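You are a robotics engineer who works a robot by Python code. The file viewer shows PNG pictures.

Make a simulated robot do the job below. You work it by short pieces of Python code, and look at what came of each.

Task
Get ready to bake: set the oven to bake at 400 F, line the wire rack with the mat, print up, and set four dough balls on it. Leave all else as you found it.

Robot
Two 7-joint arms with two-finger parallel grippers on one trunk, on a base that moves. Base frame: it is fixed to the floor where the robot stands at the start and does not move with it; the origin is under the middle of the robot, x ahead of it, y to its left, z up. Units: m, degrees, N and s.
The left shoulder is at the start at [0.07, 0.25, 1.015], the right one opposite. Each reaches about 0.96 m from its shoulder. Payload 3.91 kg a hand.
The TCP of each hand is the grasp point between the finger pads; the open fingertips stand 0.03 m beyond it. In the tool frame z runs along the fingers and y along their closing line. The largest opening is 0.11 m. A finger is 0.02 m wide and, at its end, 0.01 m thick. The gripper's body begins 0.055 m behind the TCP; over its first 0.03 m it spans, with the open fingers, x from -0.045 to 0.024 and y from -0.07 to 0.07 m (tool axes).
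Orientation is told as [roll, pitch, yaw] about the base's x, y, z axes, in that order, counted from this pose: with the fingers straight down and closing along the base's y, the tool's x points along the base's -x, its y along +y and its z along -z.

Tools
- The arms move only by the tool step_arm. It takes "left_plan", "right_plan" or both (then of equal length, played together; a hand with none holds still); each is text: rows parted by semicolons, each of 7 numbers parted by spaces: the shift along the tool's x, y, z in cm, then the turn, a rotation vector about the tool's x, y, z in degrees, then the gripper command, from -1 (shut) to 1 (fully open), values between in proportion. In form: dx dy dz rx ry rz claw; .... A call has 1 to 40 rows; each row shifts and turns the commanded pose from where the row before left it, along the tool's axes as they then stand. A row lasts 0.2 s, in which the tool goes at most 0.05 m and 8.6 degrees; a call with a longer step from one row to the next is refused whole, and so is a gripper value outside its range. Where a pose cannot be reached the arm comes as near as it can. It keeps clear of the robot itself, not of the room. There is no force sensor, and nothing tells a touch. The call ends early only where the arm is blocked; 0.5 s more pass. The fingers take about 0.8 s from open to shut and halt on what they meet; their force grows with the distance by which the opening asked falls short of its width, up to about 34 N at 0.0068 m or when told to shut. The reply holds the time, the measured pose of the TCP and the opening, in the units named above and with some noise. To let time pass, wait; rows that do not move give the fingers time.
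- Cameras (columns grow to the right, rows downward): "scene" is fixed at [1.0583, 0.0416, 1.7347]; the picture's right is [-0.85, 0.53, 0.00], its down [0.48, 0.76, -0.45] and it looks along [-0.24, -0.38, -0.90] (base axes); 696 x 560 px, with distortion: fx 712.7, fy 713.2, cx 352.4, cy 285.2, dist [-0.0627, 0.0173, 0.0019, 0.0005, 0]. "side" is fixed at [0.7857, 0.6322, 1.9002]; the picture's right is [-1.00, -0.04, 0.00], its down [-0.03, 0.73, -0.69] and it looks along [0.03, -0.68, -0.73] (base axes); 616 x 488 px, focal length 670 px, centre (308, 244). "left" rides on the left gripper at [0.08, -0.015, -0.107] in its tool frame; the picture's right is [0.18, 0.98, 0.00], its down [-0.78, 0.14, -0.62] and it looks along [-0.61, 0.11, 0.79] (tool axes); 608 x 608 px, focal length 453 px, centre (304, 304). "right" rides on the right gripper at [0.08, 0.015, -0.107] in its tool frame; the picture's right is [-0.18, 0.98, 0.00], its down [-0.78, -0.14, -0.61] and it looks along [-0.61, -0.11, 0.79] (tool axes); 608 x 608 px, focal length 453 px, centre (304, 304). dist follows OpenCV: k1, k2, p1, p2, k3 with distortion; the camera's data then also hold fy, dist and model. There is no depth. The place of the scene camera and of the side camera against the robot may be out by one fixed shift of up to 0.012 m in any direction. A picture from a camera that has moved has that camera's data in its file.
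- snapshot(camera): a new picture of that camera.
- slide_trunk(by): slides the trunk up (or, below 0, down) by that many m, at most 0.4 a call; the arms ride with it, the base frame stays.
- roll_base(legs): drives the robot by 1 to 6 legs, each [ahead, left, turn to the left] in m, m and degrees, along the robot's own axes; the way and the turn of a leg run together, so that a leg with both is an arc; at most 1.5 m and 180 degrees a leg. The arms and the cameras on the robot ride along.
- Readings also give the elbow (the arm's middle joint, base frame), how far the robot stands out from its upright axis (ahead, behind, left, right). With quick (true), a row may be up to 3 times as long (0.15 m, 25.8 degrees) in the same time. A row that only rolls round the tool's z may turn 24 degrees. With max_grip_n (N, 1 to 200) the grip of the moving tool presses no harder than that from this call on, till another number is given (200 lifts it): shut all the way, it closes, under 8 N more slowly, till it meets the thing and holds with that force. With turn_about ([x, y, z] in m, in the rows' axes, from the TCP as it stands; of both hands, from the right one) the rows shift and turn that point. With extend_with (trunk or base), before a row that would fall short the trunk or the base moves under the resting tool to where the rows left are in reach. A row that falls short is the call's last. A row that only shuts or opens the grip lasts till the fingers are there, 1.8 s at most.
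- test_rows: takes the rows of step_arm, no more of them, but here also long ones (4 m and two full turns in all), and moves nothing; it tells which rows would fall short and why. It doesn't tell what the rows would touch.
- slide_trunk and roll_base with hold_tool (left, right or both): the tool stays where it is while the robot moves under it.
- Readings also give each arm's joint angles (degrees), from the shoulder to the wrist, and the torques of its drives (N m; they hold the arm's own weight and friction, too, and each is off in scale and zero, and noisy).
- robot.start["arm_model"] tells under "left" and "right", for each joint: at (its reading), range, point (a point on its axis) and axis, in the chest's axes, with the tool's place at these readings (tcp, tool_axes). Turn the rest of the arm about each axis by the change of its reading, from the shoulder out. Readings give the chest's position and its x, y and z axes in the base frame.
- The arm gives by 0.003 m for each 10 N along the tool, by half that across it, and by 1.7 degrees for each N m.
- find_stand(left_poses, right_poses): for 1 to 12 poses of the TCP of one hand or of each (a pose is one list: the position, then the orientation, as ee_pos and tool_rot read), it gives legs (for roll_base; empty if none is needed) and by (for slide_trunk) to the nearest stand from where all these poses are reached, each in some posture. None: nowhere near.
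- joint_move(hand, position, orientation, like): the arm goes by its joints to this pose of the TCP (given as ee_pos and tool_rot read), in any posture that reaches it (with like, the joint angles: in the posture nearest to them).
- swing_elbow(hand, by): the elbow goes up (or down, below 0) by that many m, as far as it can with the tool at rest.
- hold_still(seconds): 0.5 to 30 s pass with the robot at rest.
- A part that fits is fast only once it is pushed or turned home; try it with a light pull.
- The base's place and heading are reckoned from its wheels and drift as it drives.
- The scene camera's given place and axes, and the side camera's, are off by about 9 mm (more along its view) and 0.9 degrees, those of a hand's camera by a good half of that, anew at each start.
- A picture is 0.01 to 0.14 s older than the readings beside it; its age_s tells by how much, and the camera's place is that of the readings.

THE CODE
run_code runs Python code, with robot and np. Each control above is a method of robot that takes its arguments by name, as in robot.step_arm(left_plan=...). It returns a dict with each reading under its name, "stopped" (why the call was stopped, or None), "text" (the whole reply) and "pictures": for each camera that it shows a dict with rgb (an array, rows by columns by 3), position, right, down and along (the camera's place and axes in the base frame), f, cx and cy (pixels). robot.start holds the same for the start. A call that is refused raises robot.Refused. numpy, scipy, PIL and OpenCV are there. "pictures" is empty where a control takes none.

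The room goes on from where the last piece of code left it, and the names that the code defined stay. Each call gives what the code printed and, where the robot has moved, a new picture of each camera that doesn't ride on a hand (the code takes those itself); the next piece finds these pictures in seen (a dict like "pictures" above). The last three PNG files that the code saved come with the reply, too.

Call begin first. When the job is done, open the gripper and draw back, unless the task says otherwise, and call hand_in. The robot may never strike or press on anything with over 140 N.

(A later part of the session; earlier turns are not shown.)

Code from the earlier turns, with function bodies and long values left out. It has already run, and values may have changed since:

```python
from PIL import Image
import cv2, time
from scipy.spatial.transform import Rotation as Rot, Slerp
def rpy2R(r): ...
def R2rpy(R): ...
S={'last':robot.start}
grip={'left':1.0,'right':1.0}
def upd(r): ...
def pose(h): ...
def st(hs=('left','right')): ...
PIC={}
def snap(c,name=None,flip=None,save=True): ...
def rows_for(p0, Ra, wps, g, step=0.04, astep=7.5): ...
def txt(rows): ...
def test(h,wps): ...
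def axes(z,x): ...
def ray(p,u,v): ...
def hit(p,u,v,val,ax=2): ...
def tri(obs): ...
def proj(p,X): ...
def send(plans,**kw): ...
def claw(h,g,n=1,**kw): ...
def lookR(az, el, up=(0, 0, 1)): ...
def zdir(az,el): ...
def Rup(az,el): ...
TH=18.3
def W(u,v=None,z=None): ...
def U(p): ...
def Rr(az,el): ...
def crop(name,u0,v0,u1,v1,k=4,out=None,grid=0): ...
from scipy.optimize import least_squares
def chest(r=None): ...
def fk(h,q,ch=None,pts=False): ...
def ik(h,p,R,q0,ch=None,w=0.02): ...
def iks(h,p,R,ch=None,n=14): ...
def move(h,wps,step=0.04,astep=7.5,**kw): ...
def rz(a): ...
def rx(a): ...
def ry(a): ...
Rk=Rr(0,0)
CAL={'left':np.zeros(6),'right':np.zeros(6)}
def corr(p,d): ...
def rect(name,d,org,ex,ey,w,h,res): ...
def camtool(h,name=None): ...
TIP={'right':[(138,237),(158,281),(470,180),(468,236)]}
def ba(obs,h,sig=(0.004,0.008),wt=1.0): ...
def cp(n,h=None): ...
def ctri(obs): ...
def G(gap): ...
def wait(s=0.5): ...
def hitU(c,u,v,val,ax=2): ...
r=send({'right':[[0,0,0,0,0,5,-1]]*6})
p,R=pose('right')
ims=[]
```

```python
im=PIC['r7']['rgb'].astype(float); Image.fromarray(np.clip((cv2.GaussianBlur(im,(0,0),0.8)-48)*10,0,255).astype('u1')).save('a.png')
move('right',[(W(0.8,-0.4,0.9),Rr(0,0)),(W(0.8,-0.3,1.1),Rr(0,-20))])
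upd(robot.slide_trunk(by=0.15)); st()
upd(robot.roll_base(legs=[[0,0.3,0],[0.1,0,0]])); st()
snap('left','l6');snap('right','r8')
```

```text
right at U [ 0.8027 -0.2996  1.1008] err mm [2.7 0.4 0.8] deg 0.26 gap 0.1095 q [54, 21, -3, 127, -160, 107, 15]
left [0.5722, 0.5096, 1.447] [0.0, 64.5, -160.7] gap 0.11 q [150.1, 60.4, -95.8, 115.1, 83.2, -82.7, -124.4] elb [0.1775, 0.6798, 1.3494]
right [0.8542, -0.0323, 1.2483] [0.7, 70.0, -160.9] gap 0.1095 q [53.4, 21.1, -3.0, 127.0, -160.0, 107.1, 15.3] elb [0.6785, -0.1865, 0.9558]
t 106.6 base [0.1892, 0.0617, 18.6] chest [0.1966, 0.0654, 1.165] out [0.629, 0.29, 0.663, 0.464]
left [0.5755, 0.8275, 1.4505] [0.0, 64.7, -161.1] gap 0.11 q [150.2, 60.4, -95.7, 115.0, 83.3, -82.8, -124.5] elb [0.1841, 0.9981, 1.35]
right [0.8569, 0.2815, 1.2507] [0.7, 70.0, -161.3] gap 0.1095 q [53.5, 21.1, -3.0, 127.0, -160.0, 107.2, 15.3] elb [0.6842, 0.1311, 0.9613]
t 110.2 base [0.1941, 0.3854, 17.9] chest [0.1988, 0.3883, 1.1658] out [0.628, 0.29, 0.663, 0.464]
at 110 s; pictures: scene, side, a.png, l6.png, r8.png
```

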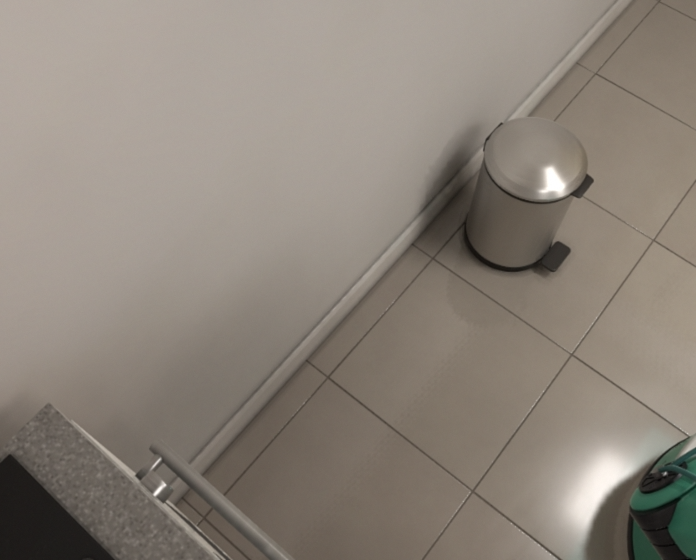

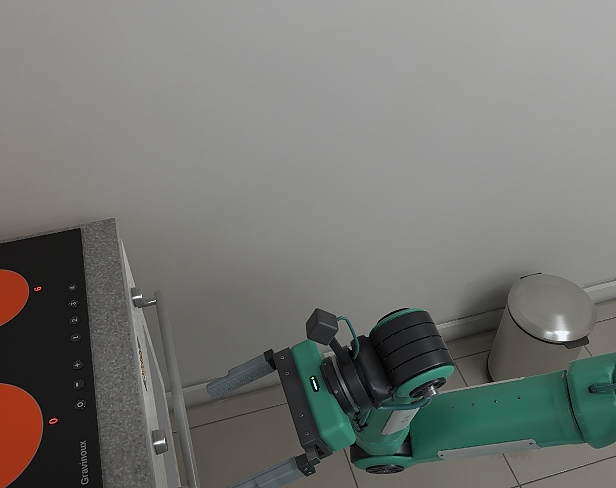

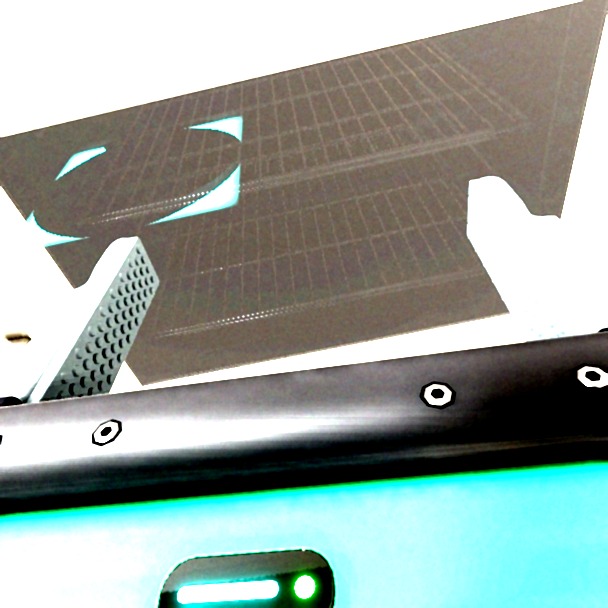

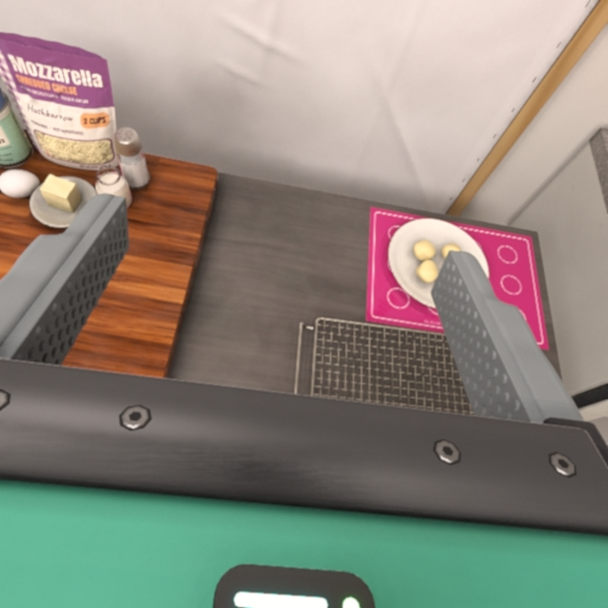

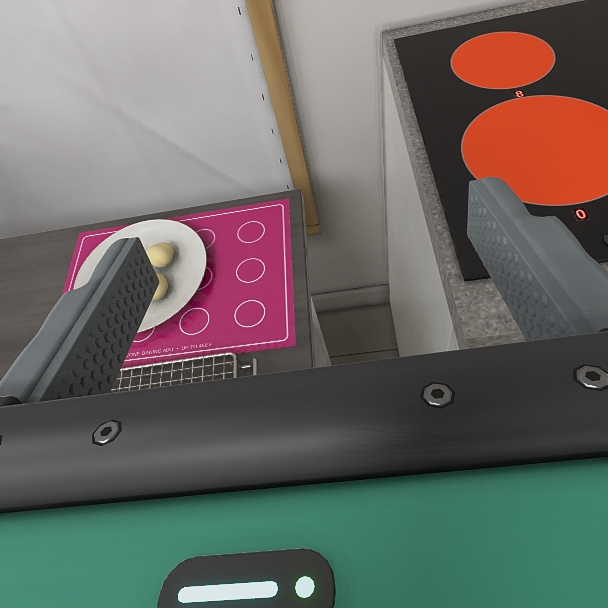

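```python
print('tab BR',ctri([('l6',537,232),('r8',301,189)]),ctri([('l5',431,114),('r8',301,189)]))
print('mat BR',ctri([('l6',533,236),('r8',289,198)]),'FR',ctri([('l6',549,350),('r8',296,346)]),'BL',ctri([('l6',370,207),('r8',79,233)]))
for n,(u,v) in [('l5',(443,411)),('l3',(239,374))]: print(hitU(cp(n),u,v,0.85))
def Rdown(yaw=0,tilt=0):
    # fingers down, tilted toward room azimuth yaw; camera on the far/up side
    return Rr(yaw,-90+tilt)
ch=chest();ch=(W(0.42,0.32,1.165),ch[1])
for h,p,R in [('right',W(1.1,0.2,1.0),Rdown(0,30)),('right',W(1.1,0.2,0.88),Rdown(0,0)@rz(180)),('left',W(1.1,0.45,1.0),Rdown(0,30)),('left',W(1.1,0.45,0.88),Rdown(0,0)@rz(180))]:
    print(h,U(p));iks(h,p,R,ch,10)
```

```text
tab BR (array([1.3671, 0.0486, 0.8521]), [0.0024, 0.0024]) (array([1.3715, 0.0505, 0.8508]), [0.0046, 0.0046])
mat BR (array([1.3454, 0.0672, 0.8604]), [0.0038, 0.0038]) FR (array([1.0899, 0.0689, 0.8546]), [0.0026, 0.0026]) BL (array([1.3474, 0.4223, 0.8592]), [0.0028, 0.0028])
[0.807 0.053 0.85 ]
[0.7662 0.0541 0.85  ]
right [1.1 0.2 1. ]
[  96.   32.  -99.   98. -114.   73.   71.] margin 42 elbow [ 0.8322 -0.1256  1.2018] wrist [1.005  0.2    1.1646]
[ 41. -19.  -2.  98. 161. 110.  -1.] margin 3 elbow [0.7507 0.1991 0.8951] wrist [1.005  0.2    1.1645]
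[  93.   32.  -95.   98.   64.  -75. -110.] margin 40 elbow [ 0.8326 -0.1273  1.1855] wrist [1.005  0.2    1.1646]
[  69.   28.  -62.   98.   47.  -94. -123.] margin 21 elbow [ 0.8261 -0.1026  1.0472] wrist [1.005  0.1999 1.1645]
[  78.   31.  -74.   98.   54.  -87. -118.] margin 28 elbow [ 0.8305 -0.1198  1.0969] wrist [1.005  0.1999 1.1645]
right [1.1  0.2  0.88]
[ 75.  23. -80.  75.  76. -90.  50.] margin 25 elbow [ 0.8482 -0.0717  1.0752] wrist [1.1  0.2  1.07]
[  87.   23. -100.   75.  -90.   79. -128.] margin 36 elbow [ 0.8586 -0.0717  1.1421] wrist [1.1  0.2  1.07]
[ 82.  24. -92.  75.  85. -83.  51.] margin 32 elbow [ 0.8549 -0.0742  1.1154] wrist [1.1    0.1999 1.07  ]
left [1.1  0.45 1.  ]
[  96.   34.  -98.   99. -114.   73.   70.] margin 42 elbow [0.8299 0.7746 1.1991] wrist [1.005  0.45   1.1645]
[ 41. -19.  -0.  99. 160. 110.  -3.] margin 4 elbow [0.7519 0.4407 0.8942] wrist [1.005  0.4499 1.1645]
[  93.   34.  -95.   99.   64.  -75. -111.] margin 40 elbow [0.8302 0.7761 1.1835] wrist [1.0051 0.4501 1.1646]
[  79.   33.  -75.   99.   55.  -87. -117.] margin 28 elbow [0.8286 0.7697 1.1015] wrist [1.0051 0.4502 1.1646]
[  69.   30.  -62.   99.   48.  -94. -123.] margin 21 elbow [0.8244 0.7522 1.0488] wrist [1.0051 0.4502 1.1645]
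[  87.   34.  -86.   99. -120.   80.   67.] margin 35 elbow [0.8302 0.7762 1.1471] wrist [1.005  0.45   1.1645]
left [1.1  0.45 0.88]
[ 75.  25. -79.  76.  76. -91.  50.] margin 24 elbow [0.8464 0.7202 1.0712] wrist [1.1    0.4502 1.07  ]
[  87.   25. -100.   76.  -90.   79. -129.] margin 36 elbow [0.8575 0.7208 1.1418] wrist [1.0999 0.4499 1.07  ]
at 110 s; pictures: none, as the robot has not moved
```

```python
q,e,m=ik('right',W(0.85,0.05,1.25),Rdown(10,50),[110,40,-99,110,64,-75,-110]);print(q,e,m)
upd(robot.joint_move(hand='right',position=list(W(0.85,0.05,1.25)),orientation=list(R2rpy(Rdown(10,50))),like=list(q)))
upd(robot.roll_base(legs=[[0.11,0.01,0]])); st()
print(U([*S['last']['robot x, y, heading'][:2],0]))
move('right',[(W(0.95,0.2,1.25),Rdown(10,55))]);wait();snap('right','r9')
move('left',[(W(0.95,0.55,1.25),Rdown(-25,55))]);wait();snap('left','l7')
```

```text
[ 113.8625   62.93    -80.793   125.1529   76.4587  -78.5168 -125.1133] 7.459330106911469e-05 18.84711602580404
left [0.678, 0.8699, 1.4497] [-0.1, 64.7, -161.3] gap 0.11 q [150.2, 60.3, -95.7, 114.9, 83.3, -82.8, -124.5] elb [0.2857, 1.0447, 1.3513]
right [0.8922, 0.358, 1.2505] [0.1, 50.0, -151.7] gap 0.1095 q [120.6, 62.9, -87.6, 125.4, 77.9, -76.3, -124.0] elb [0.713, -0.0624, 1.269]
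t 117.9 base [0.2983, 0.4293, 18.1] chest [0.2983, 0.43, 1.1644] out [0.584, 0.29, 0.662, 0.668]
[0.418  0.3139 0.    ]
right at U [0.9499 0.2012 1.2491] err mm [-0.1  1.2 -0.9] deg 0.28 gap 0.1095 q [120, 42, -88, 127, 68, -81, -102]
left at U [0.9487 0.5524 1.2516] err mm [-1.3  2.4  1.6] deg 0.14 gap 0.11 q [131, 68, -101, 128, 84, -59, -136]
at 122 s; pictures: scene, side, r9.png, l7.png
```

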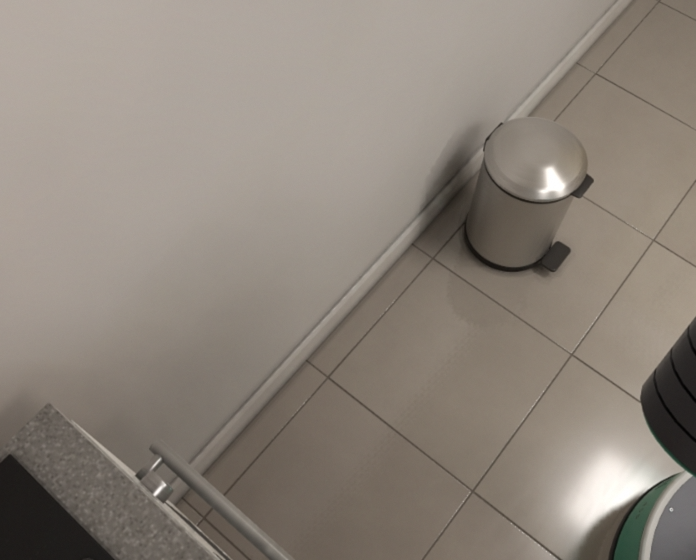

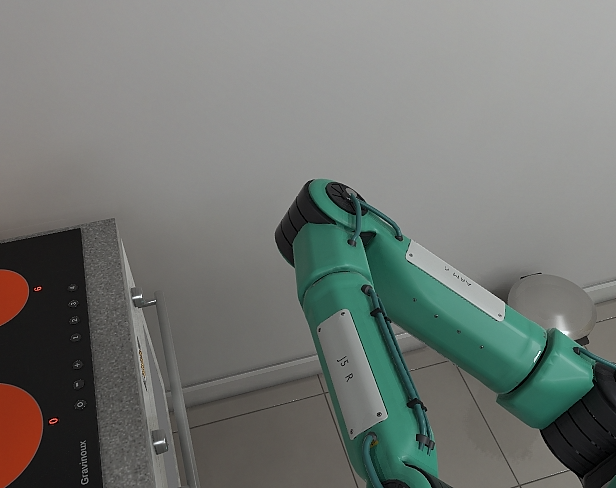

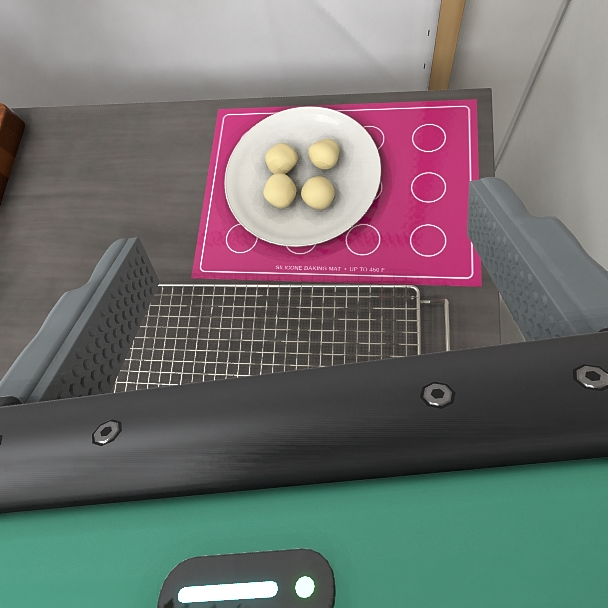

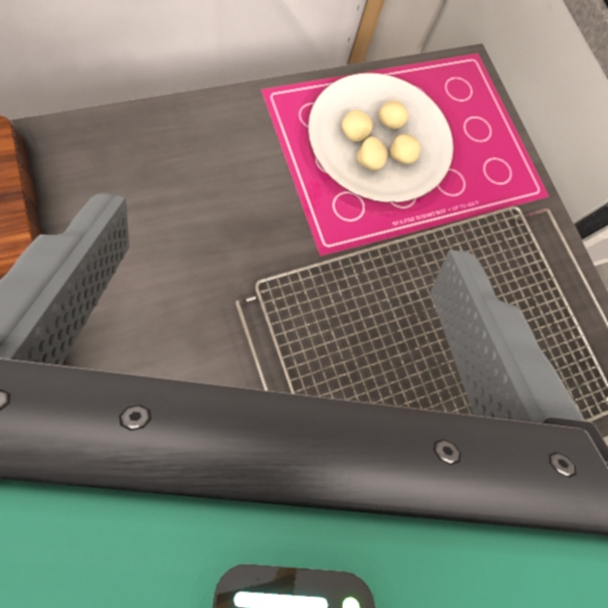

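```python
move('right',[(W(0.92,0.02,1.25),Rdown(10,45))])
move('left',[(W(0.98,0.42,1.2),Rdown(-5,35))]);wait();snap('left','l8')
move('left',[(W(1.12,0.5,1.08),Rdown(-60,50))]);wait();snap('left','l9')
test('left',[(W(1.08,0.55,1.05),Rdown(-50,40)@rz(-90)),(W(1.08,0.55,1.05),Rdown(-50,45)@rz(-179))])
test('left',[(W(1.08,0.55,1.05),Rdown(-50,40)@rz(90)),(W(1.08,0.55,1.05),Rdown(-50,45)@rz(179))])
```

```text
right at U [0.9159 0.0172 1.2489] err mm [-4.1 -2.8 -1.1] deg 0.34 gap 0.1095 q [122, 70, -85, 128, 86, -81, -130]
left at U [0.9832 0.4166 1.1997] err mm [ 3.2 -3.4 -0.3] deg 0.1 gap 0.11 q [129, 36, -105, 115, 88, -75, -105]
left at U [1.0841 0.4824 1.111 ] err mm [-35.9 -17.6  31. ] deg 14.16 gap 0.11 q [108, 51, -102, 104, 97, -43, -172]
every row is in reach
left hand would fall short: row 1, 2, 3, 4, 5, 6, 7, 8, 9, 10 (row 1: joint 7 at its end (1 is at the shoulder); short by 0.017 m and 19.0 degrees; another posture of the arm reaches the last pose; with extend_with the robot looks for a place from which the rows are in reach)
at 129 s; pictures: scene, side, l8.png, l9.png
```

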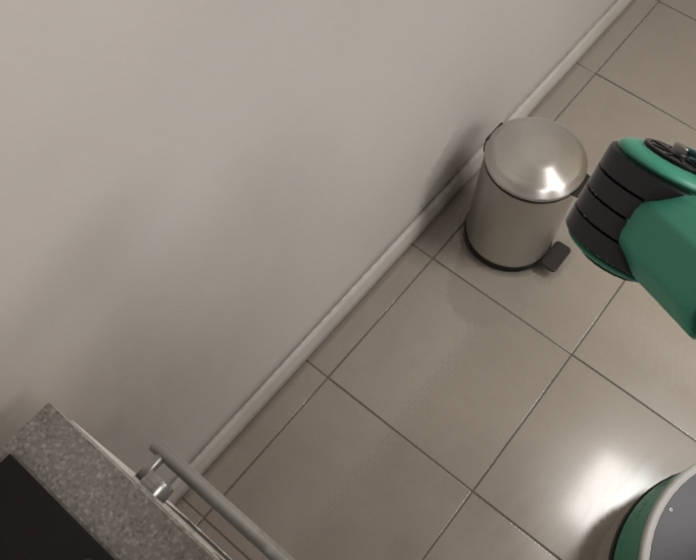

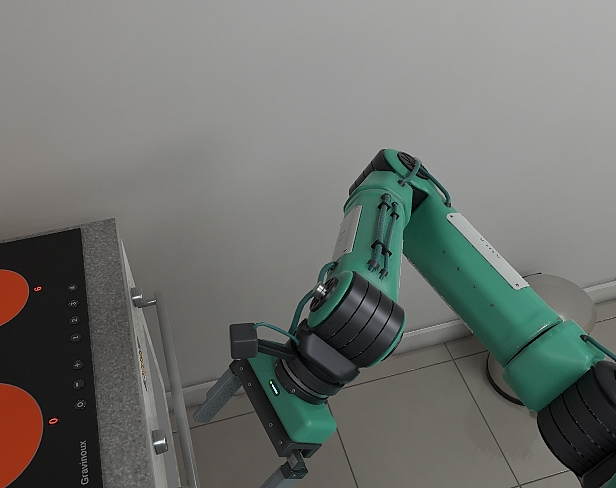

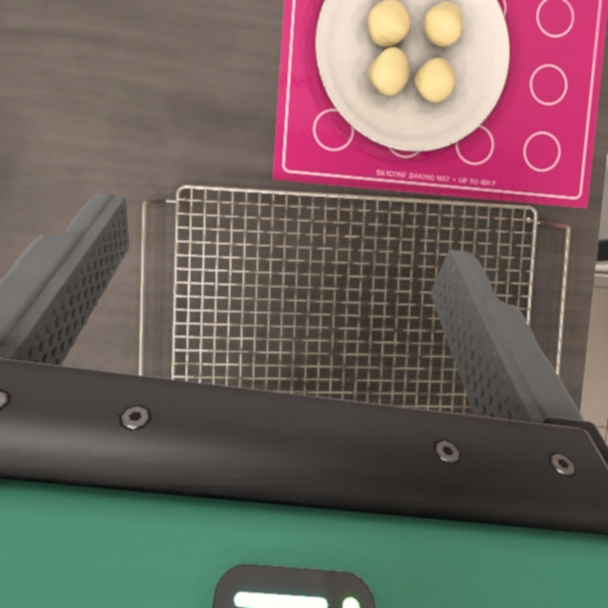

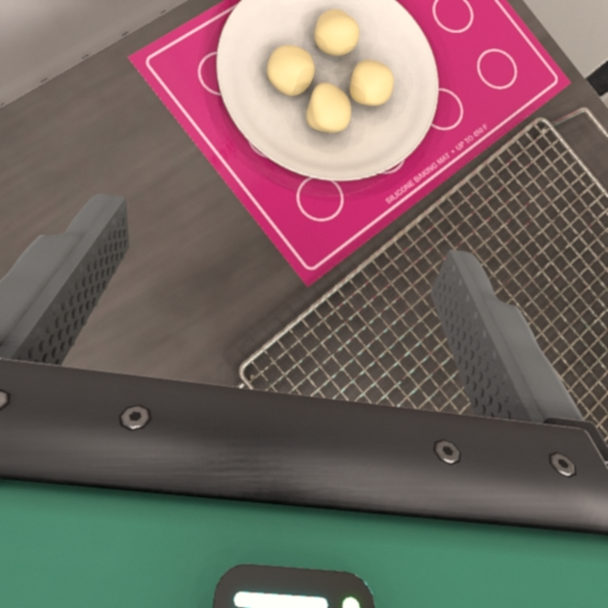

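```python
move('left',[(W(1.08,0.55,1.07),Rdown(-50,40)@rz(-90)),(W(1.08,0.55,1.07),Rdown(-50,20)@rz(-179))]);wait();snap('left','l10',flip=True)
move('left',[(W(1.17,0.56,0.97),Rdown(-75,35)@rz(-179))]);wait();snap('left','l11',flip=True)
print(U(PIC['l11']['position']),U(S['last']['left_elbow']))
```

```text
left at U [1.0803 0.5493 1.0693] err mm [ 0.3 -0.7 -0.7] deg 0.59 gap 0.11 q [118, 46, -118, 94, 111, -61, -9]
left at U [1.1682 0.5614 0.969 ] err mm [-1.8  1.4 -1. ] deg 0.2 gap 0.11 q [94, 41, -104, 69, 127, -59, -60]
[1.1249 0.6827 1.011 ] [0.8006 0.8111 1.1858]
at 137 s; pictures: scene, side, l10.png, l11.png
```

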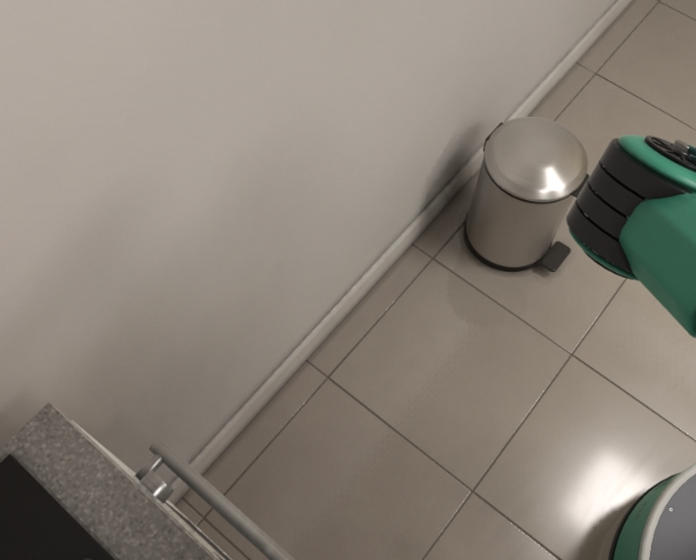

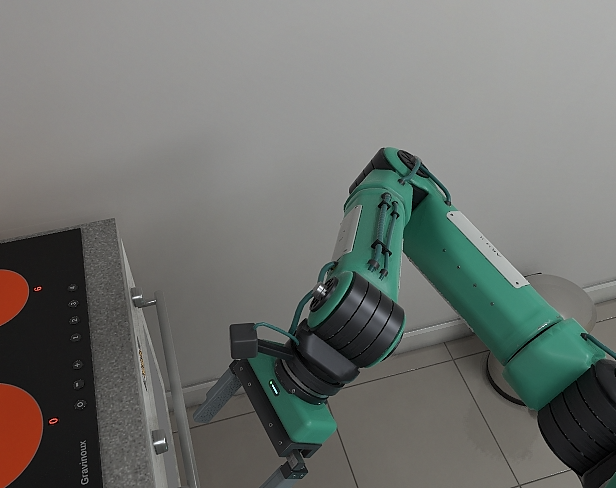

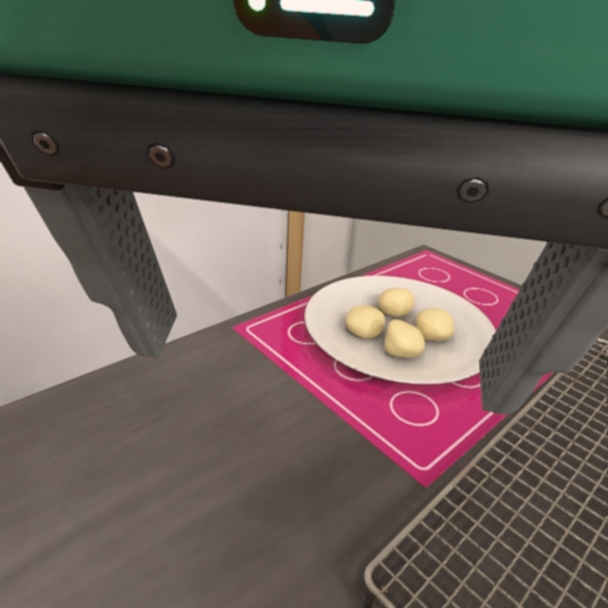

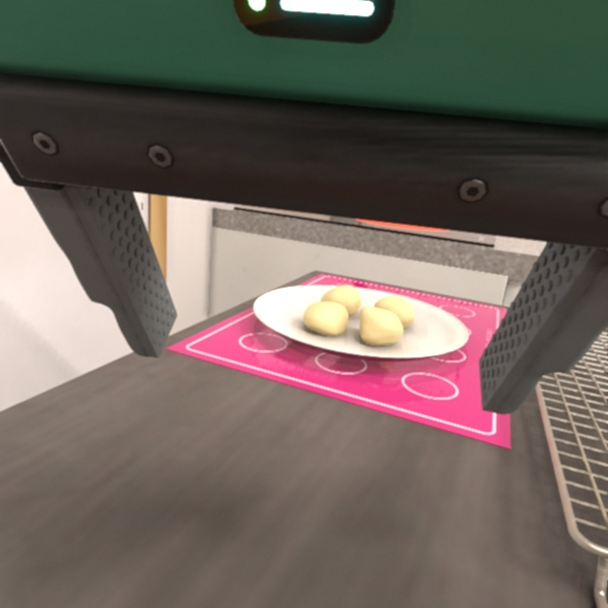

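```python
def F(n,u,v): return (n,607-u,607-v)
TIP['left']=[(126,198),(129,247),(451,251),(431,292)]
obsL=dict(FL=[('l7',320,256),('l8',273,180),('l9',308,286),F('l10',427,488),F('l11',511,448)],
BL=[('l7',261,89),('l9',128,57),F('l10',232,327),F('l11',166,349)],
FR=[('l7',549,197),('l8',587,208),('l9',571,82)],
cFL=[('l7',349,206),('l8',333,130),('l9',320,198),F('l10',414,408),F('l11',430,386)],
cFR=[('l7',497,170),('l8',542,151),('l9',497,68)],
cMR=[('l7',477,129),('l8',548,84),('l9',453,13),F('l10',481,296)],
cBR=[('l7',458,89),('l8',555,17),F('l10',434,275)])
d,X=ba(obsL,'left');CAL['left']=d
rr=dict(FL=(191,278),BL=(218,109),FR=(482,286),cFL=(241,239),cFR=(428,240),cMR=(428,187),cBR=(429,138))
for n in X: print(n,U(X[n]),hitU(cp('r9'),*rr[n],X[n][2]))
balls=dict(BL=[('l7',357,125),('l8',389,23),('l9',290,69),F('l10',365,321),F('l11',326,317),('r9',281,159)],
BR=[('l7',393,115),('l8',443,23),('l9',336,32),F('l10',397,302),('r9',324,154)],
FL=[('l7',373,154),('l8',389,71),('l9',328,108),F('l10',404,339),F('l11',380,326),('r9',280,190)],
FR=[('l7',405,149),('l8',435,80),('l9',371,83),F('l10',435,324),('r9',318,192)])
for n in balls: print('ball',n,*ctri(balls[n]))
print('rack BL',ctri([('l7',259,283),('l8',180,188),('l9',243,370),F('l10',370,572),F('l11',577,535)]))
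print('rack BR',ctri([('l7',519,209),('l8',534,209),('l9',544,120),('r9',416,289)]))
print('handle R back',ctri([('l7',548,210),('l8',568,227),('l9',586,110),('r9',446,301)]))
print('handle L back',ctri([('l7',238,301),('l8',145,202)]))
crop('l7',220,260,340,380,5,grid=20);crop('r9',370,260,490,380,5,grid=20)
```

```text
d mm [ 4.3585  0.7039 -0.6072] deg [-0.1964 -0.0244  0.2473] rms 0.7857451319894688 max 3.067556263333529 tips [-0.4 -1.   0.4  2.7 -0.2 -3.1  0.   1.3]
FL [1.0899 0.4175 0.8616] [1.0871 0.4169 0.8616]
BL [1.3447 0.4136 0.8606] [1.3421 0.4159 0.8606]
FR [1.0849 0.0697 0.8625] [1.0845 0.0673 0.8625]
cFL [1.1452 0.3578 0.8605] [1.1416 0.3579 0.8605]
cFR [1.1418 0.1299 0.8645] [1.1396 0.1267 0.8645]
cMR [1.2128 0.1273 0.8618] [1.2117 0.1265 0.8618]
cBR [1.2856 0.1242 0.8591] [1.2838 0.1252 0.8591]
ball BL [1.2473 0.3114 0.8793] [0.0005, 0.0009, 0.0007, 0.0004, 0.0007, 0.002]
ball BR [1.2506 0.256  0.8815] [0.0011, 0.0028, 0.0013, 0.0015, 0.0013]
ball FL [1.1993 0.308  0.8817] [0.0012, 0.002, 0.0006, 0.0008, 0.001, 0.0006]
ball FR [1.1959 0.2603 0.8816] [0.0009, 0.0016, 0.0003, 0.001, 0.001]
rack BL (array([1.0707, 0.5057, 0.8826]), [0.0013, 0.0018, 0.001, 0.002, 0.0019])
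rack BR (array([1.0736, 0.1414, 0.88  ]), [0.0024, 0.0037, 0.0008, 0.0005])
handle R back (array([1.0566, 0.1111, 0.8924]), [0.001, 0.0024, 0.0012, 0.0005])
handle L back (array([1.0524, 0.5363, 0.8954]), [0.0005, 0.0005])
at 137 s; pictures: l7c.png, r9c.png
```

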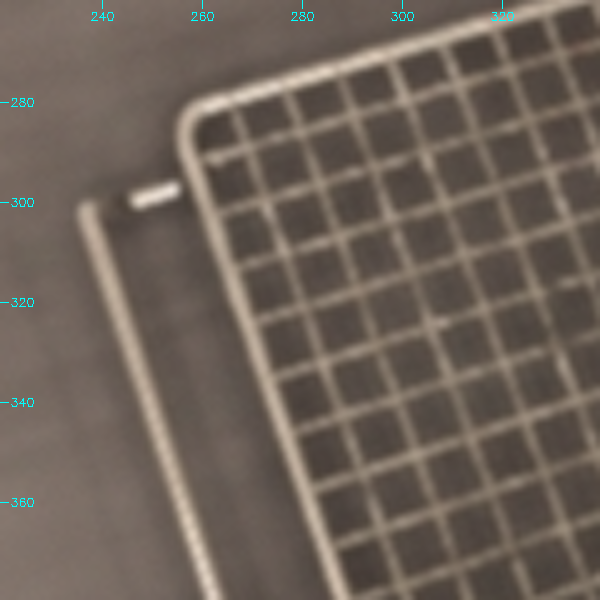

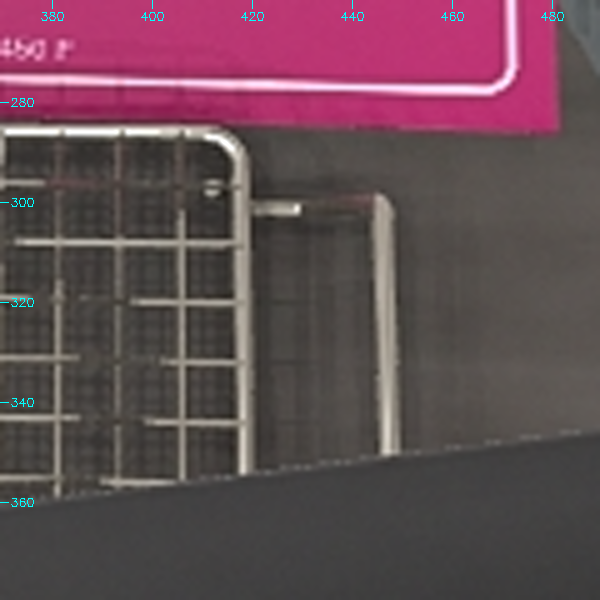

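```python
def circle_fit(names,x0,show=True,rng=7):
    x=np.array(x0,float)
    ang=np.radians(np.arange(0,360,6))
    def pts(x,a,dr=0): return np.array([W(x[0]+(x[3]+dr)*np.cos(t),x[1]+(x[3]+dr)*np.sin(t),x[2]) for t in a])
    for it in range(3):
        ob=[]
        for n in names:
            c=cp(n);g=cv2.GaussianBlur(PIC[n]['rgb'][...,1].astype('f4'),(0,0),0.8)
            for t in ang:
                a=proj(c,pts(x,[t])[0]);tg=proj(c,pts(x,[t+0.01])[0])-a;nrm=np.array([tg[1],-tg[0]]);nrm/=np.linalg.norm(nrm)
                if nrm@(proj(c,pts(x,[t],0.003)[0])-a)<0:nrm=-nrm
                s=np.arange(-rng,rng+.1,0.5)/(1+it*0.5);P=a+s[:,None]*nrm
                if P.min()<2 or P.max()>605: continue
                v=cv2.remap(g,P[:,0:1].astype('f4'),P[:,1:2].astype('f4'),cv2.INTER_LINEAR).ravel()
                dv=np.diff(v)/np.diff(s);i=dv.argmin()
                if dv[i]<-12: ob.append((c,t,a+nrm*(s[i]+s[i+1])/2,nrm))
        def f(x): return [(proj(c,pts(x,[t])[0])-q)@nrm for c,t,q,nrm in ob]
        s=least_squares(f,x,loss='soft_l1',x_scale=0.01);x=s.x
    print('circle',x,'n',len(ob),'med',np.median(np.abs(s.fun)))
    return x
PL0=circle_fit(['l7','l8','l9','l10','l11','r9'],[1.228,0.29,0.884,0.102],rng=12)
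def top(n,z,cu=1.08,cv=0.33,w=700,h=700,res=0.001,grid=0.05):
    h_=PIC[n].get('hand') or ('right' if n[0] in 'rk' else 'left')
    im=rect(n,CAL[h_],W(cu,cv,z),W(0,-1,0),W(-1,0,0),w,h,res)
    if grid:
        for u in np.arange(np.ceil((cu-h/2*res)/grid)*grid,cu+h/2*res,grid):
            y=int(round(h/2-(u-cu)/res));cv2.line(im,(0,y),(10,y),(0,255,255),1);cv2.putText(im,'%.2f'%u,(12,y+4),0,0.35,(0,255,255),1)
            for v in np.arange(np.ceil((cv-w/2*res)/grid)*grid,cv+w/2*res,grid):
                x=int(round(w/2-(v-cv)/res));cv2.drawMarker(im,(x,y),(0,255,255),cv2.MARKER_CROSS,4)
        for v in np.arange(np.ceil((cv-w/2*res)/grid)*grid,cv+w/2*res,grid):
            x=int(round(w/2-(v-cv)/res));cv2.putText(im,'%.2f'%v,(x-12,12),0,0.35,(0,255,255),1)
    return im
def save(im,n='a'): Image.fromarray(np.ascontiguousarray(im)).save(n+'.png')
save(top('l7',0.882));save(top('l5',0.882),'b')
im=PIC['l11']['rgb'][::-1,::-1][250:400,220:500];save(cv2.resize(im,None,fx=4,fy=4,interpolation=cv2.INTER_CUBIC),'c')
```

```text
circle [1.2245 0.2839 0.8811 0.0999] n 317 med 0.5791021929299452
at 137 s; pictures: a.png, b.png, c.png
```

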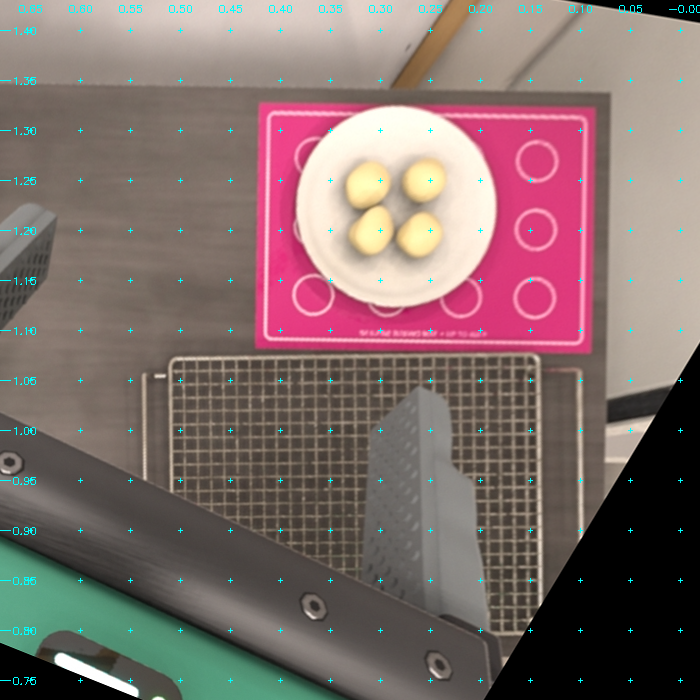

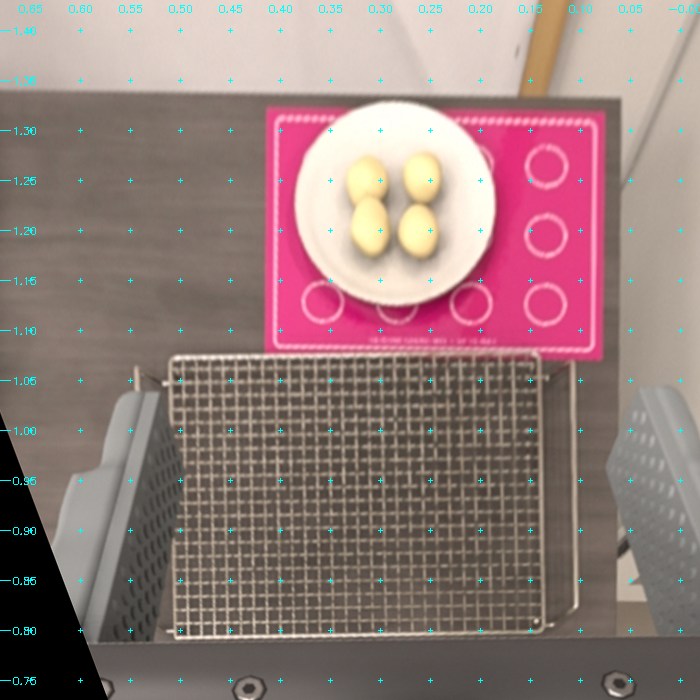

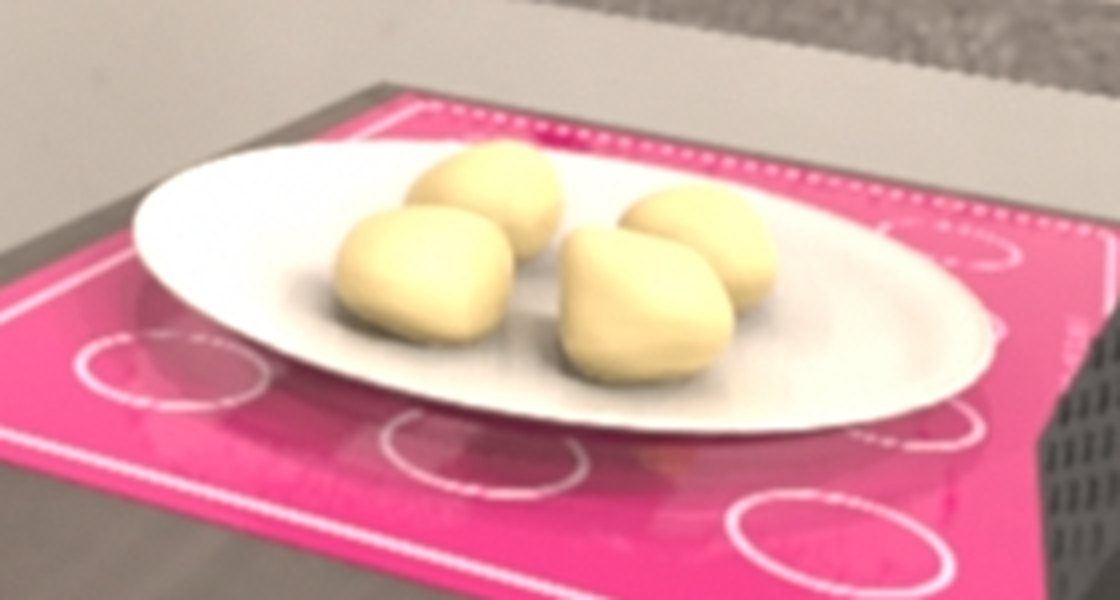

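```python
print('board',ctri([('l6',217,171),('l7',8,118),('r9',3,104)]),ctri([('l6',218,180),('l7',22,135),('r9',24,123)]))
print([hitU(cp('l6'),u,v,0.9) for u,v in [(216,171),(165,375)]])
Rl=Rdown(-70,50)@rz(-179)
move('left',[(W(1.19,0.47,0.96),Rl),(W(1.19,0.47,0.905),Rl)],step=0.02);wait();snap('left','l12',flip=True)
print(U(PIC['l12']['position']))
im=PIC['l12']['rgb'][::-1,::-1][240:400,130:530];save(cv2.resize(im,None,fx=3,fy=3,interpolation=cv2.INTER_CUBIC),'c')
```

```text
board (array([1.3294, 0.722 , 0.9059]), [0.0016, 0.0018, 0.0005]) (array([1.333 , 0.7216, 0.8694]), [0.0051, 0.002, 0.0055])
[array([1.3337, 0.7262, 0.9   ]), array([0.9343, 0.7329, 0.9   ])]
left at U [1.1907 0.4691 0.9061] err mm [ 0.7 -0.9  1.1] deg 0.18 gap 0.11 q [81, 36, -97, 66, 133, -43, -64]
[1.1338 0.592  0.9131]
at 140 s; pictures: scene, side, l12.png, c.png
```

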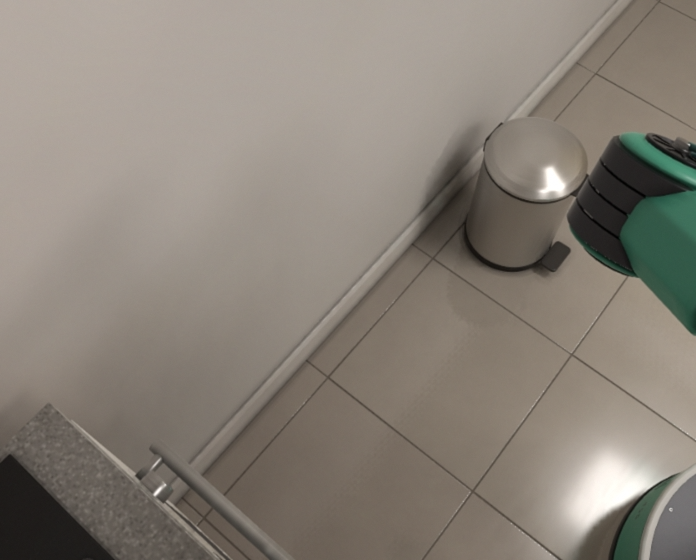

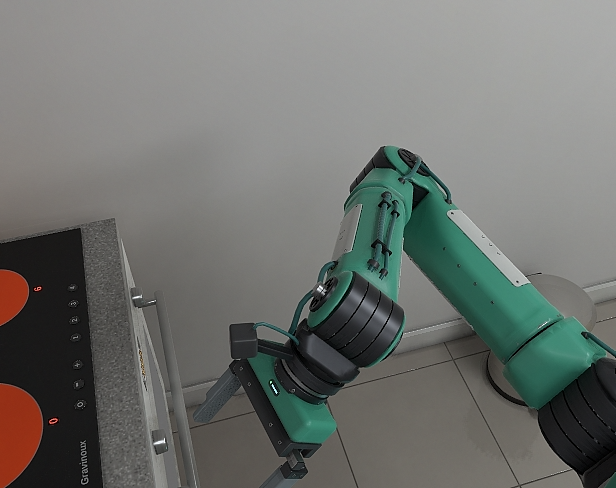

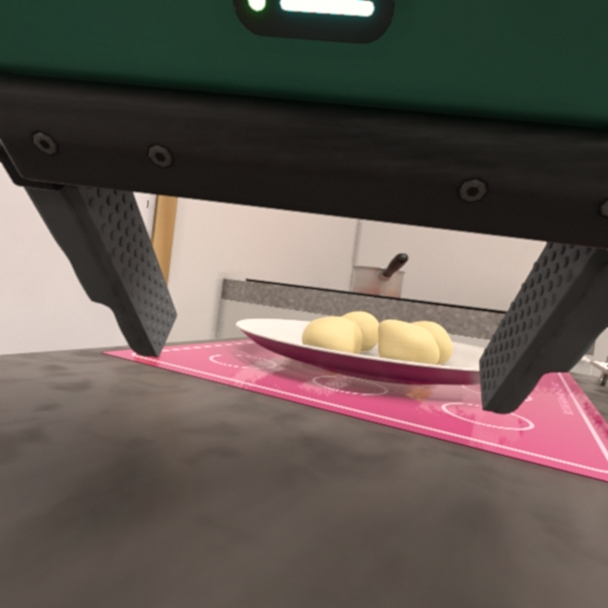

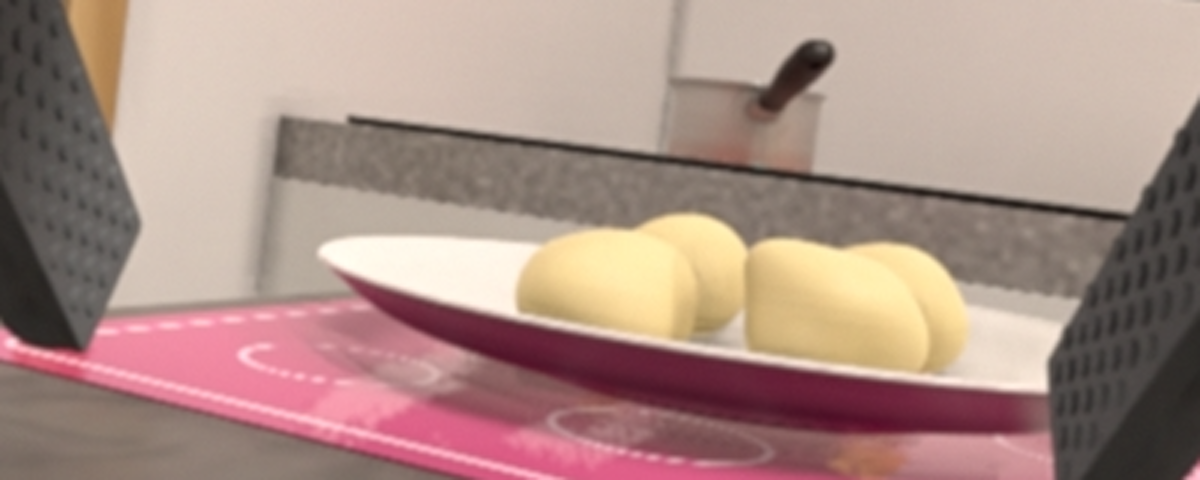

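```python
c=cp('l12')
sil=[(325,268),(360,292),(400,318),(450,342),(500,360),(560,380),(620,398),(700,412),(800,424),(900,430),(1000,432)]
rs=np.arange(0.04,0.101,0.01);env=np.full(len(rs),0.0)
for x,y in sil:
    u,v=130+(x+.5)/3-.5,240+(y+.5)/3-.5
    o,d=ray(c,607-u,607-v);o=U(o);d=U(d);t=np.linspace(0.1,0.5,800);P=o+t[:,None]*d
    r=np.hypot(P[:,0]-PL0[0],P[:,1]-PL0[1])
    row=[P[r<q,2].max() if (r<q).any() else 0 for q in rs]
    env=np.maximum(env,row)
print(rs,env)
print('mat z from low view',ctri([F('l12',103,352),('l9',128,57),('l7',261,89)]))
move('left',[(W(1.15,0.52,1.0),Rl)])
def Rrim(az,th,camside):
    # tool points along azimuth az, th below horizontal, closing line in the vertical plane; camside +1: camera to the tool's left
    z=zdir(az+TH,-th);x=zdir(az+TH+90*camside,0);return axes(z,x)
for by in (0,-0.08):
  ch=chest();ch=(ch[0]+W(0.03,0,by),ch[1])
  for h,p,R in [('left',W(1.2245,0.40,0.89),Rrim(-90,42,-1)),('left',W(1.2245,0.62,0.89),Rrim(-90,42,-1)),('right',W(1.2245,0.17,0.89),Rrim(90,42,1)),('right',W(1.2245,0.39,0.89),Rrim(90,42,1))]:
    q,e,m=ik(h,p,R,[80,30,-90,60,110,-60,-100 if h=='left' else -100],ch);print(by,h,U(p),q.round(),round(e,3),round(m))
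```

```text
[0.04 0.05 0.06 0.07 0.08 0.09 0.1 ] [0.8616 0.8636 0.8658 0.868  0.8708 0.8757 0.8814]
mat z from low view (array([1.3426, 0.4144, 0.8631]), [0.0002, 0.0001, 0.0004])
left at U [1.1509 0.5204 1.0004] err mm [0.9 0.4 0.4] deg 0.18 gap 0.11 q [90, 47, -97, 79, 130, -47, -56]
0 left [1.2245 0.4    0.89  ] [ 65.  17. -55.  46. 100. -75.  16.] 0.0 40
0 left [1.2245 0.62   0.89  ] [ 68.  28. -53.  33. 106. -89.  -3.] 0.0 26
0 right [1.2245 0.17   0.89  ] [ 65.  20. -54.  45. 102. -78.  12.] 0.0 37
0 right [1.2245 0.39   0.89  ] [ 70.  -1. -60.  33.  99. -68.  19.] 0.0 22
-0.08 left [1.2245 0.4    0.89  ] [ 71.  19. -57.  51. 103. -78.  23.] 0.0 37
-0.08 left [1.2245 0.62   0.89  ] [ 74.  32. -57.  40. 111. -90.   5.] 0.0 25
-0.08 right [1.2245 0.17   0.89  ] [ 71.  23. -57.  50. 105. -81.  19.] 0.0 34
-0.08 right [1.2245 0.39   0.89  ] [ 75.   2. -61.  40. 100. -70.  27.] 0.0 25
at 141 s; pictures: scene, side
```

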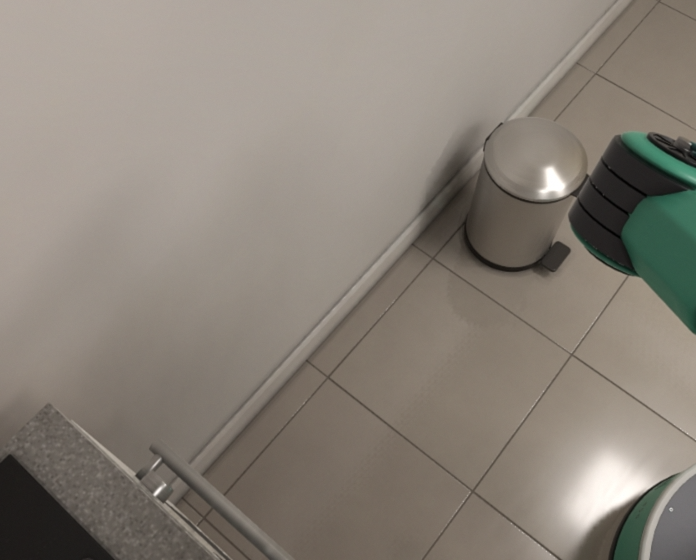

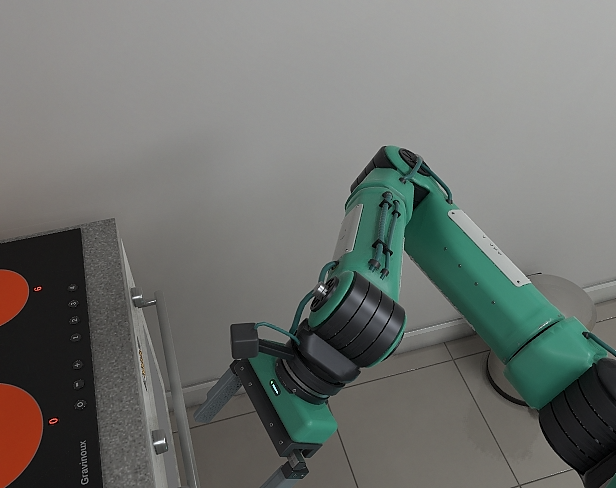

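```python
CMD={'left':None,'right':None}
def start_of(h):
    p,R=pose(h);c=CMD[h]
    if c is not None and np.linalg.norm(c[0]-p)<0.012 and Rot.from_matrix(R.T@c[1]).magnitude()<0.06: return c
    return p,R
def go(step=0.04,astep=7.5,settle=0,quiet=False,kw={},**plans):
    hs=list(plans);cur={h:start_of(h) for h in hs};g={h:grip[h] for h in hs};rows={h:[] for h in hs}
    for k in range(len(plans[hs[0]])):
        n=1
        for h in hs:
            w=plans[h][k];n=max(n,int(np.ceil(max(np.linalg.norm(w[0]-cur[h][0])/step,np.degrees(Rot.from_matrix(cur[h][1].T@w[1]).magnitude())/astep)-1e-6)))
        for h in hs:
            w=plans[h][k];pc,Rc=cur[h];g[h]=w[2] if len(w)>2 else g[h]
            rv=Rot.from_matrix(Rc.T@w[1]).as_rotvec();dp=(w[0]-pc)/n;dR=Rot.from_rotvec(rv/n).as_matrix()
            for i in range(n):
                rows[h].append(list(Rc.T@dp*100)+list(np.degrees(rv/n))+[g[h]]);Rc=Rc@dR
            cur[h]=(np.array(w[0]),w[1])
    for h in hs: rows[h]+=[[0]*6+[g[h]]]*settle
    r=send(rows,**kw)
    for h in hs:
        CMD[h]=cur[h];p,R=pose(h);e=U(p-cur[h][0])*1000;a=np.degrees(Rot.from_matrix(R.T@cur[h][1]).magnitude())
        if np.linalg.norm(e)>12 or a>3.4: print('!!! SHORT',r['text'][:400])
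        if not quiet: print(h,U(p),'err',e.round(1),'deg %.1f'%a,'gap',r[h+'_finger_gap'],'q',np.round(r[h+'_joint angles']).astype(int).tolist())
    return r
def rebase(h,k=1.0):
    # take the measured pose as where the command stands
    p,R=pose(h);c=CMD[h]
    CMD[h]=(c[0]+k*(p-c[0]),R if k>=0.5 else c[1])
upd(robot.slide_trunk(by=-0.04));upd(robot.roll_base(legs=[[0.028,0.02,0]]));st()
print(U([*S['last']['robot x, y, heading'][:2],0]))
THp=36
RL=Rrim(-90,THp,-1);RR=Rrim(90,THp,1)
test('left',[(W(1.2245,0.50,1.0),RL),(W(1.2245,0.42,0.89),RL),(W(1.2245,0.62,0.89),RL)])
test('right',[(W(1.05,0.1,1.15),Rdown(45,45)@rz(-45)),(W(1.2245,0.10,1.0),RR),(W(1.2245,0.16,0.89),RR),(W(1.2245,0.45,0.89),RR)])
```

```text
left [0.9499, 0.8828, 0.9608] [1.4, -49.9, -53.5] gap 0.11 q [90.6, 46.5, -97.8, 79.1, 131.2, -46.7, -56.8] elb [0.4963, 1.0691, 1.1297]
right [0.884, 0.331, 1.2101] [-0.6, 45.1, -152.0] gap 0.1095 q [122.5, 70.9, -85.8, 128.5, 86.5, -80.3, -130.1] elb [0.6955, -0.0738, 1.2111]
t 143.7 base [0.3156, 0.4546, 18.2] chest [0.3191, 0.457, 1.13] out [0.805, 0.29, 0.602, 0.695]
[0.4424 0.3325 0.    ]
every row is in reach
right hand would fall short: row 3, 4, 5, 6, 7, 8, 9, 10, 11, 12, 13, 14 (row 3: joint 7 at its end (1 is at the shoulder); short by 0.03 m and 17.0 degrees; another posture of the arm reaches the last pose; with extend_with the robot looks for a place from which the rows are in reach)
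at 144 s; pictures: scene, side
```

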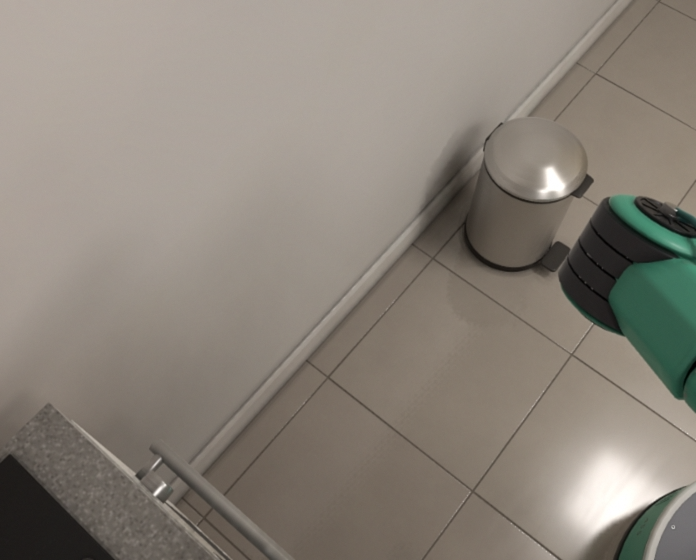

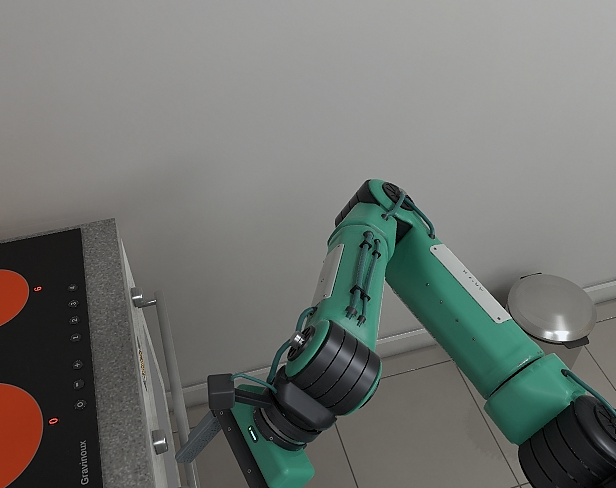

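```python
wr=[(W(1.0,0.08,1.12),Rdown(0,20)@rz(90)),(W(1.1,0.08,1.05),Rdown(0,0)@rz(179)),(W(1.2245,0.12,0.98),RR,G(0.022))]
test('right',wr)
go(right=wr)
go(left=[(W(1.2,0.50,1.0),Rl),(W(1.2245,0.45,0.98),RL,G(0.022))])
wait();snap('left','l13');snap('right','r10');st()
```

```text
every row is in reach
right [1.2258 0.1214 0.9799] err [ 1.3  1.4 -0.1] deg 0.2 gap 0.0397 q [83, 32, -78, 49, 132, -78, 11]
left [1.2237 0.4498 0.9807] err [-0.8 -0.2  0.7] deg 0.2 gap 0.0225 q [87, 28, -89, 54, 139, -67, 14]
left [1.0205, 0.8111, 0.9808] [-54.0, -0.2, 18.3] gap 0.0225 q [86.7, 27.8, -88.7, 54.1, 139.3, -67.2, 14.4] elb [0.6032, 0.9882, 1.111]
right [1.1248, 0.4984, 0.9814] [53.9, 0.0, 18.3] gap 0.0217 q [82.3, 32.3, -77.5, 49.3, 132.1, -78.4, 11.0] elb [0.8523, 0.1628, 1.0863]
t 155.5 base [0.3155, 0.4546, 18.2] chest [0.3223, 0.4575, 1.1284] out [0.828, 0.29, 0.489, 0.521]
at 156 s; pictures: scene, side, l13.png, r10.png
```

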